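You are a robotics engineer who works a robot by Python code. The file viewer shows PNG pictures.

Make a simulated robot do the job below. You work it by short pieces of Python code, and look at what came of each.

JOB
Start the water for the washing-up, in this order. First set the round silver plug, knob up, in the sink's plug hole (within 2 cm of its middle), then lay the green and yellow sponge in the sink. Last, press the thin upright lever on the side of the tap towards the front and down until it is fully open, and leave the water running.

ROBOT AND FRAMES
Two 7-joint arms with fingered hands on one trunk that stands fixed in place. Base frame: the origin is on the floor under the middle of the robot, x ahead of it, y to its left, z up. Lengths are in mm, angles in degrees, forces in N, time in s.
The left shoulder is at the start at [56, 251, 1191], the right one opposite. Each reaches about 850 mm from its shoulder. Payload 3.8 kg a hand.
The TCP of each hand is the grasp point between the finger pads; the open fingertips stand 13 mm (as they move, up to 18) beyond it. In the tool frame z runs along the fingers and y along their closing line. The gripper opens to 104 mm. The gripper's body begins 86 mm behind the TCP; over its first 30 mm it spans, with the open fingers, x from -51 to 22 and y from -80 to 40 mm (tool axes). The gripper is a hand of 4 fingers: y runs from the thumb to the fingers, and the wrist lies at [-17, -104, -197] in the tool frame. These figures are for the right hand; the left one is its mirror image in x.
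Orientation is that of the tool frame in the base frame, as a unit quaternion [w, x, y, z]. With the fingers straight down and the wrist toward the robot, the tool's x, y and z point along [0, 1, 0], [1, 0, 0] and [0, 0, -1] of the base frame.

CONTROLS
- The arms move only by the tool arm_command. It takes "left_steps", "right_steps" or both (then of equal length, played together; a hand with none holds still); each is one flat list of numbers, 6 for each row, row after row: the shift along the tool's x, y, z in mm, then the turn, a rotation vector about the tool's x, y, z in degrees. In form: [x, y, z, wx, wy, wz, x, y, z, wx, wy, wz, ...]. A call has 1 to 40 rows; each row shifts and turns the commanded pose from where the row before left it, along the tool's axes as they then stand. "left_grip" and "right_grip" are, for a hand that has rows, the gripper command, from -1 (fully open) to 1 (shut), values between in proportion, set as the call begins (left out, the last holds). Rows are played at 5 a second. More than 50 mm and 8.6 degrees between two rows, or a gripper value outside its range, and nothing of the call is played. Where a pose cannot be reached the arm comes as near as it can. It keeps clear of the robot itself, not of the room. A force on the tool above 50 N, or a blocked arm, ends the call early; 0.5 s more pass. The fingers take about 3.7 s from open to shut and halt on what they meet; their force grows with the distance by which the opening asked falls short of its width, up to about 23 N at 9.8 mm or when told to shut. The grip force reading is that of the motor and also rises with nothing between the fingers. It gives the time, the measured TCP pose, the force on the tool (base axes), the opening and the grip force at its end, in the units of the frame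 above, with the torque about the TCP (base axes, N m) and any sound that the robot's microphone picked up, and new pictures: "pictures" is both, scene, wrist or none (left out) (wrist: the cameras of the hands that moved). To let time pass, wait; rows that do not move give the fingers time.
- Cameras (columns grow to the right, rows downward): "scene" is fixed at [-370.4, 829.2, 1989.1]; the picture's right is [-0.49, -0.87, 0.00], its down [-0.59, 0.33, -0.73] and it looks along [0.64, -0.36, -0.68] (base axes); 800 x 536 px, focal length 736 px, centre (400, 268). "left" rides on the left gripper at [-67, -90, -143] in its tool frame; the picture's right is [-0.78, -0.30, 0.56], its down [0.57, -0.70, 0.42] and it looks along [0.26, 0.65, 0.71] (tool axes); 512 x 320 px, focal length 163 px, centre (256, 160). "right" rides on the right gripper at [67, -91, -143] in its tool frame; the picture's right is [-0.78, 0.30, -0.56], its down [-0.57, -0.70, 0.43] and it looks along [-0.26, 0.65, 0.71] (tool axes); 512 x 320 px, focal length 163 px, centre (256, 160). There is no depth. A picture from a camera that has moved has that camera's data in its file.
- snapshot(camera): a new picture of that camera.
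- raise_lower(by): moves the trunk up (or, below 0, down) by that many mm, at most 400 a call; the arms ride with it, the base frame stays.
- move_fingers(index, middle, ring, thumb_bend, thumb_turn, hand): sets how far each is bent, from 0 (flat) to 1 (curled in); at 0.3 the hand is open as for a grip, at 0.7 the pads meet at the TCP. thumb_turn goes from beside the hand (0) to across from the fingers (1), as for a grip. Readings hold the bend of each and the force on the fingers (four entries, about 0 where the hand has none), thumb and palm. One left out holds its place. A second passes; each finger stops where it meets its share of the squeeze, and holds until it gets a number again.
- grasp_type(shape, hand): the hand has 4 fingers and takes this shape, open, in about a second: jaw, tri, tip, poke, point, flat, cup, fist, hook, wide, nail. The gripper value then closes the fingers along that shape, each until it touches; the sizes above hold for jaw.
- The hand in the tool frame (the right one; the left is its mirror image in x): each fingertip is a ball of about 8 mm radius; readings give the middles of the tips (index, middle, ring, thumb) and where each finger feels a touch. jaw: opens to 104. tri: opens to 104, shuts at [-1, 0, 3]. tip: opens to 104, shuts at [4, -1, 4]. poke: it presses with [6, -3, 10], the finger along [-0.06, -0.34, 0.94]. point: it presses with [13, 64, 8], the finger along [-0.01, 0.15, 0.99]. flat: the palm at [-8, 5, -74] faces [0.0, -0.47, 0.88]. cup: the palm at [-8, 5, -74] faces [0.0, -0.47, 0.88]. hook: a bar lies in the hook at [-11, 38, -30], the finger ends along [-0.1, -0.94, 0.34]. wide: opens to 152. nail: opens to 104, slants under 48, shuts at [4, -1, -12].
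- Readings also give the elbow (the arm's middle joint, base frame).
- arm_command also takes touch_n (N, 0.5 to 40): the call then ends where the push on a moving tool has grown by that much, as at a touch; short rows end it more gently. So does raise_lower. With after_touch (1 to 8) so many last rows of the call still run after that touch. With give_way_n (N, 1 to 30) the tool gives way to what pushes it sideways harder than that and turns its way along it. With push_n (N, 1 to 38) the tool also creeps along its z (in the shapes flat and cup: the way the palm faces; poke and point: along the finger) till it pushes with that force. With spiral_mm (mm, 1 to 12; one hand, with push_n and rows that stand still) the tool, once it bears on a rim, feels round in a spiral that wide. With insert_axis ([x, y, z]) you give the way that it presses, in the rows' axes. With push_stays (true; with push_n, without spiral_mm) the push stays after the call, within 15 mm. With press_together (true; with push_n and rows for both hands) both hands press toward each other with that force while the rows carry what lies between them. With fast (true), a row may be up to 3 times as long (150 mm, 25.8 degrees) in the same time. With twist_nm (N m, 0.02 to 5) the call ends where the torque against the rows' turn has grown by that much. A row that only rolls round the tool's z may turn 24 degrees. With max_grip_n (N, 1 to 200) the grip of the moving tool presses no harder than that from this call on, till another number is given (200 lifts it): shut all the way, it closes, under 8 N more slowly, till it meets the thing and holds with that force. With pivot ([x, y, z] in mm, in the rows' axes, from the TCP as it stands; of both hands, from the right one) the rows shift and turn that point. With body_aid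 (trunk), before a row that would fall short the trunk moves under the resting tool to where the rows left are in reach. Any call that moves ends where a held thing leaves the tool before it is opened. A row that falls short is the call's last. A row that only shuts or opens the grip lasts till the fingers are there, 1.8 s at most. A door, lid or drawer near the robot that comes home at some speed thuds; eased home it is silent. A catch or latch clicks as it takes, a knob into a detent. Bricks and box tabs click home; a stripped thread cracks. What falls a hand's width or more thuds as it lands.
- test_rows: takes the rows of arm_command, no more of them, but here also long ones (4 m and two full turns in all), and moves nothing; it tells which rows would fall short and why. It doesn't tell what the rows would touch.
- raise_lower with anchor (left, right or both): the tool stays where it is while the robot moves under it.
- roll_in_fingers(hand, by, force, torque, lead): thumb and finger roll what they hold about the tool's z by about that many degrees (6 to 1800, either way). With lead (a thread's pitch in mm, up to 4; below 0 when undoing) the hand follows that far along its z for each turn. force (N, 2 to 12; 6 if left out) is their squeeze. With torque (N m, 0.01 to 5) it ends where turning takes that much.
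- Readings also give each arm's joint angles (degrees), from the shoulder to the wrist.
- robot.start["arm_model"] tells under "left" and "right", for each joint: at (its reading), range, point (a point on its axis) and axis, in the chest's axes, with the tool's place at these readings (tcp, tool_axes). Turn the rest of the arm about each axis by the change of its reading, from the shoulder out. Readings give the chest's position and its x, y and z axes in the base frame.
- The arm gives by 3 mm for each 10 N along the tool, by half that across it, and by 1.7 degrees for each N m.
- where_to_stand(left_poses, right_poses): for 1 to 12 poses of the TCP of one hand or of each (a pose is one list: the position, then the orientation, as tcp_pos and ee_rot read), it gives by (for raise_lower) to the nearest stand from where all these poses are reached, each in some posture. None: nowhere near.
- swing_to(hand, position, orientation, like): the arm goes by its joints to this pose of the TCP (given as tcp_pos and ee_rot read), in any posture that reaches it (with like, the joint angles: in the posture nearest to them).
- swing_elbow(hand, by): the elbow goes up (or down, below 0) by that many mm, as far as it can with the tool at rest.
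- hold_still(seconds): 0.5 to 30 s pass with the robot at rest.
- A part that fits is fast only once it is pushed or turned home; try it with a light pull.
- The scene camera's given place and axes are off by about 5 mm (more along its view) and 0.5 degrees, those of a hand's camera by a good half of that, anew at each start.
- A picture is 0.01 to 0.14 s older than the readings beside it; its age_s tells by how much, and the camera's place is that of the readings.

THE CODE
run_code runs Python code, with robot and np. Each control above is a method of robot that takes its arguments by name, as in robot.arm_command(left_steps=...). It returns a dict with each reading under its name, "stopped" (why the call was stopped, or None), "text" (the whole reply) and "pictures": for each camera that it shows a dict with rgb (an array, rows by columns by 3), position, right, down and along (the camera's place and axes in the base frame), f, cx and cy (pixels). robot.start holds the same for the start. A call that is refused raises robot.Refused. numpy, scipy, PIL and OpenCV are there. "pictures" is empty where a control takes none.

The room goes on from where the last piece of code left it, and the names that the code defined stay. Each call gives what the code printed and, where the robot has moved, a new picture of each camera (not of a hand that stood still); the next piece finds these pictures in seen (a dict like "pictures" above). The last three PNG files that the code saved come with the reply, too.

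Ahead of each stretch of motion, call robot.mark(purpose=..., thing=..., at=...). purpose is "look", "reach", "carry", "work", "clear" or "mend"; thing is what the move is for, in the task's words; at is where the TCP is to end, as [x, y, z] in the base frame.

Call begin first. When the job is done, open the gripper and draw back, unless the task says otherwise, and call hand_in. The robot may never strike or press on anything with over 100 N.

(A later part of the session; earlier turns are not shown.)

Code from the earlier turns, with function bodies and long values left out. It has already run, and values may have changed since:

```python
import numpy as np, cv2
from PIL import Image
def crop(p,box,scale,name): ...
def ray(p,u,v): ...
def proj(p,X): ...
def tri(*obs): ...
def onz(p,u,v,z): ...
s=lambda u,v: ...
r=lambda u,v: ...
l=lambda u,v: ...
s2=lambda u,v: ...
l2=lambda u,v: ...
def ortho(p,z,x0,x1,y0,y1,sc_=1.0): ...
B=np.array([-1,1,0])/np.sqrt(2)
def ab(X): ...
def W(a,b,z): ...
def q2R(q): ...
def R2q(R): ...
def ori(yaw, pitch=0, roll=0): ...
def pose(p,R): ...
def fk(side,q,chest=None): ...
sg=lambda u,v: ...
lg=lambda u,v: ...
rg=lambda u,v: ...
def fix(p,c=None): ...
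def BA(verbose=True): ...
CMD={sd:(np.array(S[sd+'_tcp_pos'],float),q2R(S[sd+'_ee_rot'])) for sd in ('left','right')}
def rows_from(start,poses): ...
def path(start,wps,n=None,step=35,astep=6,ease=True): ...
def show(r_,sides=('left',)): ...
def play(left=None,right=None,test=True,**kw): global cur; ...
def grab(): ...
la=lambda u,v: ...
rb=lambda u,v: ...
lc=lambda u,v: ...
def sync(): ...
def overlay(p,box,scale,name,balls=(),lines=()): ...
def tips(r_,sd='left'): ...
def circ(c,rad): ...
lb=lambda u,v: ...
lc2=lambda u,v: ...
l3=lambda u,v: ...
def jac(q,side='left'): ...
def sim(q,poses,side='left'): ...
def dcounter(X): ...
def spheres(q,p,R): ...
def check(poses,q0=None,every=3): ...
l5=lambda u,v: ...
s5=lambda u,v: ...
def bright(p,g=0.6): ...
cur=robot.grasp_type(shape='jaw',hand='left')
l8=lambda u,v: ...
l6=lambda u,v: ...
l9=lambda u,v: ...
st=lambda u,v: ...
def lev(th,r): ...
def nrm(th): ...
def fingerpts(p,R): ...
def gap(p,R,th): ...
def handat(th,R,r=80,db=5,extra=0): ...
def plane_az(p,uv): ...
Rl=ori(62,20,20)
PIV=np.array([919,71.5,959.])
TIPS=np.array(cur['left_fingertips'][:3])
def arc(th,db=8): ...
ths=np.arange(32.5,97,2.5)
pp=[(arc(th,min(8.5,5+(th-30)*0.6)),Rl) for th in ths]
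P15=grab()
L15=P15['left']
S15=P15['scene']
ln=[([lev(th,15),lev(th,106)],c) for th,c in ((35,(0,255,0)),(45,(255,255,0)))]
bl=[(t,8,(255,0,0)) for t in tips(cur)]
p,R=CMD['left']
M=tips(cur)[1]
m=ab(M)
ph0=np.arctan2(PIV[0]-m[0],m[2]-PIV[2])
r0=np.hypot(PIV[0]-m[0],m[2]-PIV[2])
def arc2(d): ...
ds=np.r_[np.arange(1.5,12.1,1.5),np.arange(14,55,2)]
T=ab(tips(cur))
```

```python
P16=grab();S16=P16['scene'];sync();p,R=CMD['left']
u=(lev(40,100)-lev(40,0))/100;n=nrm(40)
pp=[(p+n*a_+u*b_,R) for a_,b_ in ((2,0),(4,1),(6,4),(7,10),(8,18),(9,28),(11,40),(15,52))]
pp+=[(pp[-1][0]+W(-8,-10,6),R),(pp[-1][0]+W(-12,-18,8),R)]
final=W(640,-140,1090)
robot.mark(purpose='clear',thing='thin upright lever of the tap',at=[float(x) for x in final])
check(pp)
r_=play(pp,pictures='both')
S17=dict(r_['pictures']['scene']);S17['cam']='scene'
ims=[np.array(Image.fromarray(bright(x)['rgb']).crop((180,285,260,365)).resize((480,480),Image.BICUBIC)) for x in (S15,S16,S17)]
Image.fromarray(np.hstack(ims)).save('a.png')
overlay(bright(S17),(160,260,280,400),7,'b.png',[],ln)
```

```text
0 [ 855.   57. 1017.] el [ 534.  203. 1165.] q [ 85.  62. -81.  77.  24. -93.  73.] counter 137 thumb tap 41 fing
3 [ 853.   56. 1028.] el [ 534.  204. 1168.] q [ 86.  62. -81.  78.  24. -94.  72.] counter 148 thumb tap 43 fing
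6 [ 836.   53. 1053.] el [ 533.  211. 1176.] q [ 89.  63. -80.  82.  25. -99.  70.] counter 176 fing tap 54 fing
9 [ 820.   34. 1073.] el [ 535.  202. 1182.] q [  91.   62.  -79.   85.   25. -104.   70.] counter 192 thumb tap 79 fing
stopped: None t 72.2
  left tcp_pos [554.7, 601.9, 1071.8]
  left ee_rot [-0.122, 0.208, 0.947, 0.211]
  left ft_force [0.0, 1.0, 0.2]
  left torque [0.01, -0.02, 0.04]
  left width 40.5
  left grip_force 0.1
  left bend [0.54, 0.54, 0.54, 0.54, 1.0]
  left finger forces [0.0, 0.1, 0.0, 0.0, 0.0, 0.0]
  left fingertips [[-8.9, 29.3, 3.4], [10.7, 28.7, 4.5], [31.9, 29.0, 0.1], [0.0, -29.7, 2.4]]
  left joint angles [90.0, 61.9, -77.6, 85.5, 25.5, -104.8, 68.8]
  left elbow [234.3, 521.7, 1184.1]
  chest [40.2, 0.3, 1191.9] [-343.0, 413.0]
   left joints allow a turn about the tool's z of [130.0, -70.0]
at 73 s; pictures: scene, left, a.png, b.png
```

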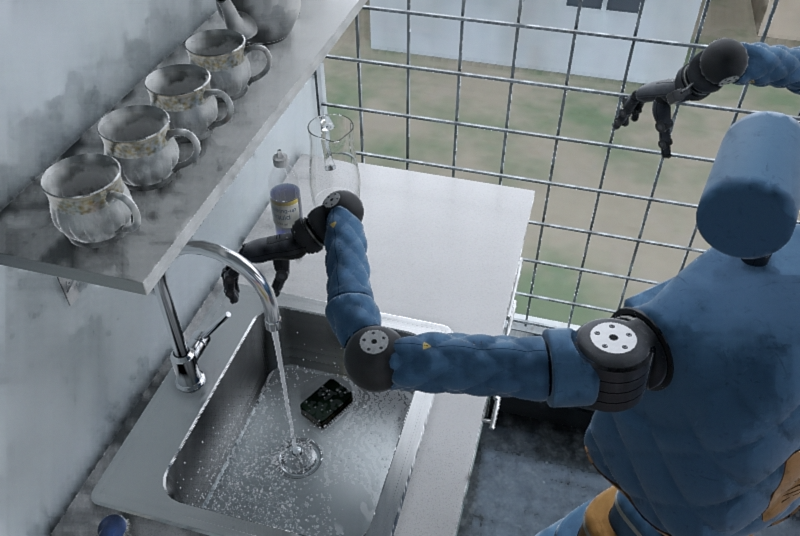

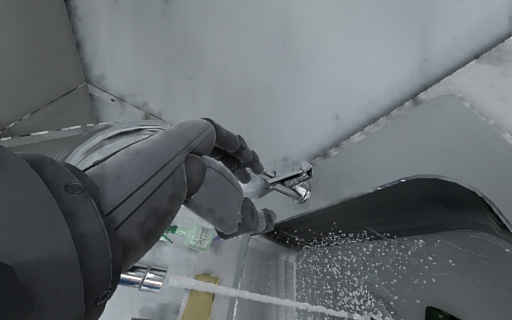

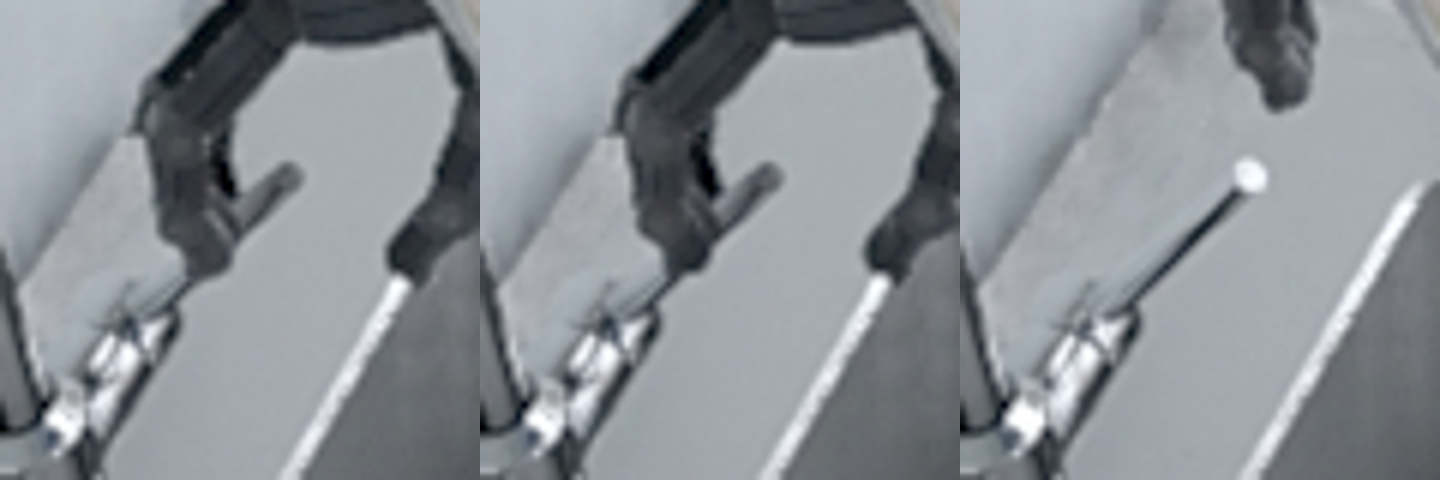

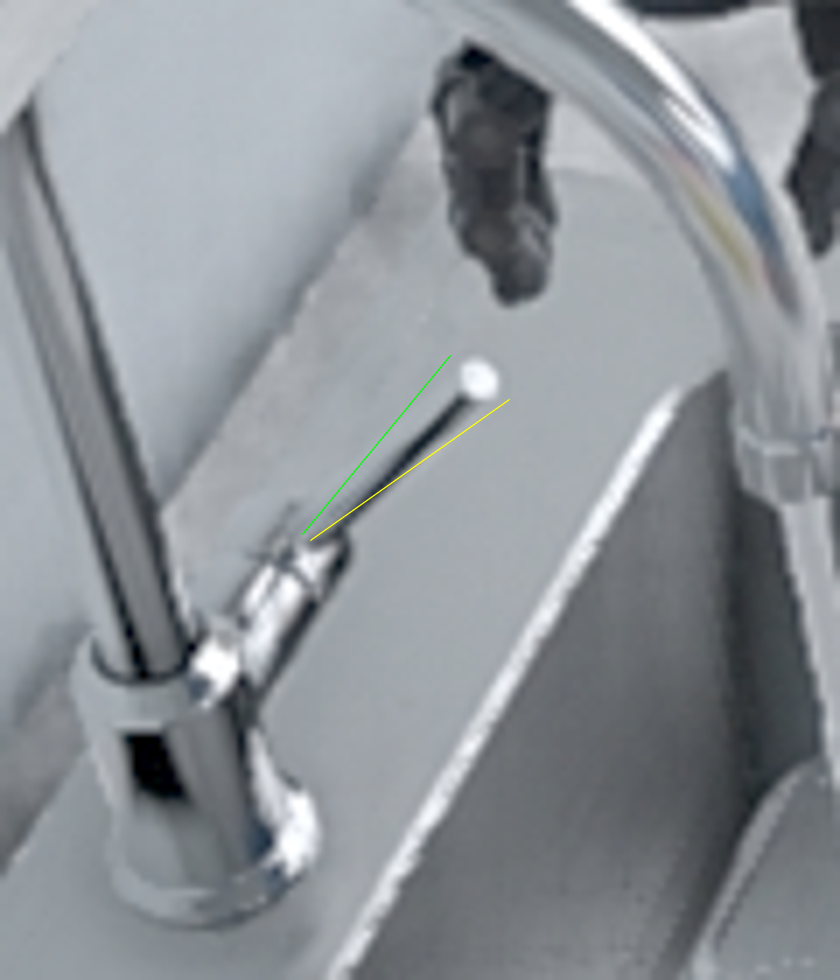

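```python
sync()
pp=path(CMD['left'],[(W(760,-70,1085),ori(42,14,10)),(final,ori(15,8,0))],step=30)
check(pp,every=2)
r_=play(pp,left_grip=-1,pictures='both')
S18=dict(r_['pictures']['scene']);S18['cam']='scene'
crop(bright(S18,0.8),(150,270,430,536),4,'a.png')
```

```text
0 [ 815.   24. 1073.] el [ 534.  198. 1180.] q [  90.   61.  -77.   85.   26. -103.   68.] counter 191 thumb tap 90 fore
2 [ 796.  -20. 1079.] el [ 534.  196. 1182.] q [  90.   61.  -75.   90.   30. -101.   67.] counter 193 thumb tap 103 fore
4 [ 768.  -62. 1084.] el [ 534.  199. 1183.] q [ 90.  61. -73.  96.  36. -97.  66.] counter 199 thumb tap 116 fore
6 [ 732.  -95. 1087.] el [ 532.  206. 1183.] q [ 90.  62. -71. 102.  41. -94.  64.] counter 204 fing tap 127 fore
8 [ 691. -121. 1089.] el [ 530.  214. 1183.] q [ 89.  64. -69. 108.  48. -89.  62.] counter 205 fing tap 137 fore
10 [ 649. -137. 1090.] el [ 528.  224. 1183.] q [ 88.  65. -67. 114.  54. -86.  60.] counter 204 fing tap 146 fore
11 [ 640. -140. 1090.] el [ 527.  226. 1183.] q [ 88.  66. -66. 115.  55. -85.  60.] counter 204 fing tap 148 fore
stopped: None t 79.6
  left tcp_pos [551.7, 353.8, 1090.3]
  left ee_rot [0.041, 0.606, 0.793, 0.054]
  left ft_force [-0.8, 0.3, 0.0]
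  left torque [0.01, 0.0, 0.0]
  left width 102.5
  left grip_force 0.0
  left bend [0.32, 0.3, 0.3, 0.3, 0.98]
  left finger forces [0.1, 0.0, 0.0, 0.1, 0.0, 0.1]
  left fingertips [[-11.8, 56.4, 3.8], [11.0, 59.8, 3.7], [35.4, 59.8, 0.1], [-0.3, -59.8, 1.3]]
  left joint angles [88.9, 65.9, -66.6, 115.6, 55.1, -85.4, 60.7]
  left elbow [215.0, 534.4, 1183.8]
  chest [40.1, 0.1, 1191.7] [-343.0, 413.0]
   left joints allow a turn about the tool's z of [200.0, -140.0]
at 80 s; pictures: scene, left, a.png
```

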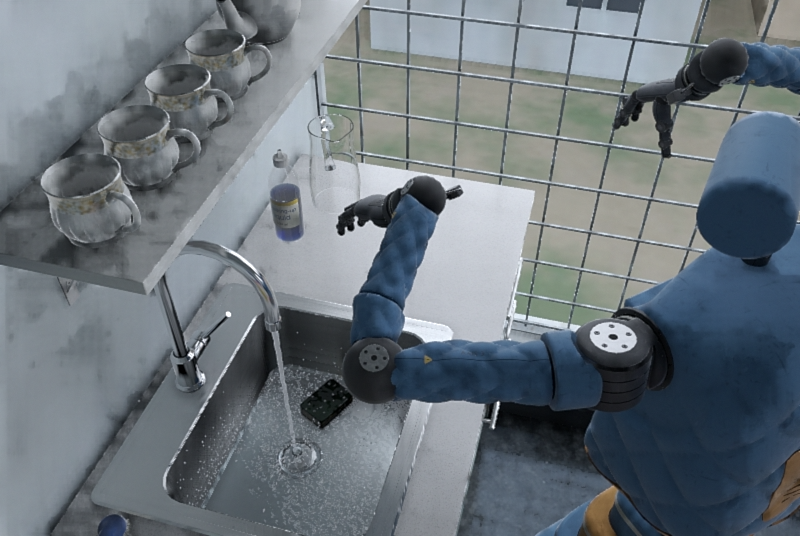

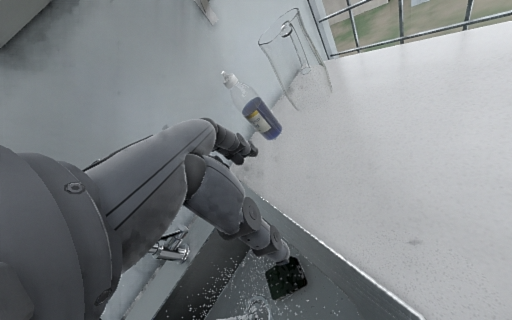

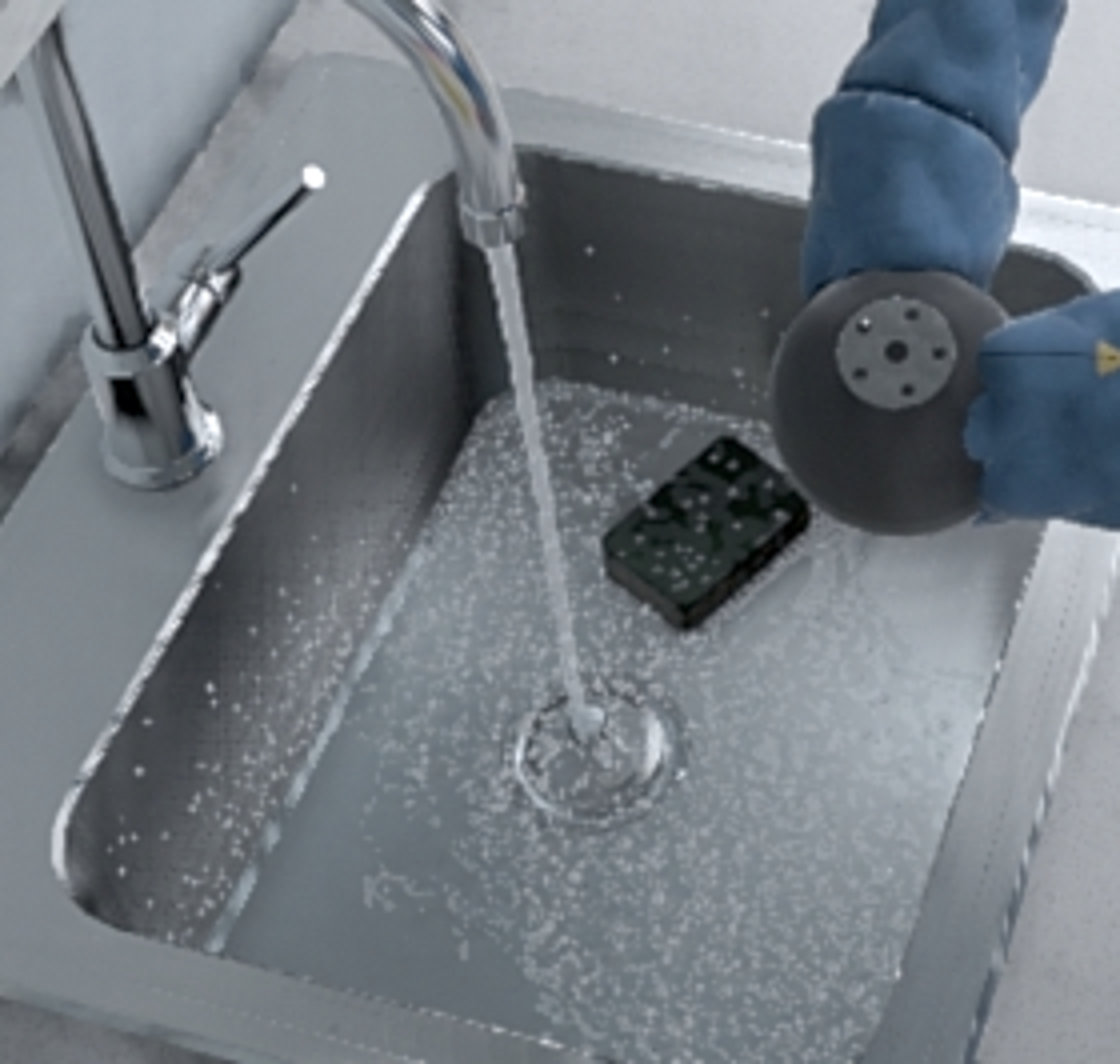

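Request:
hand_in()

```text
Handed in.
```

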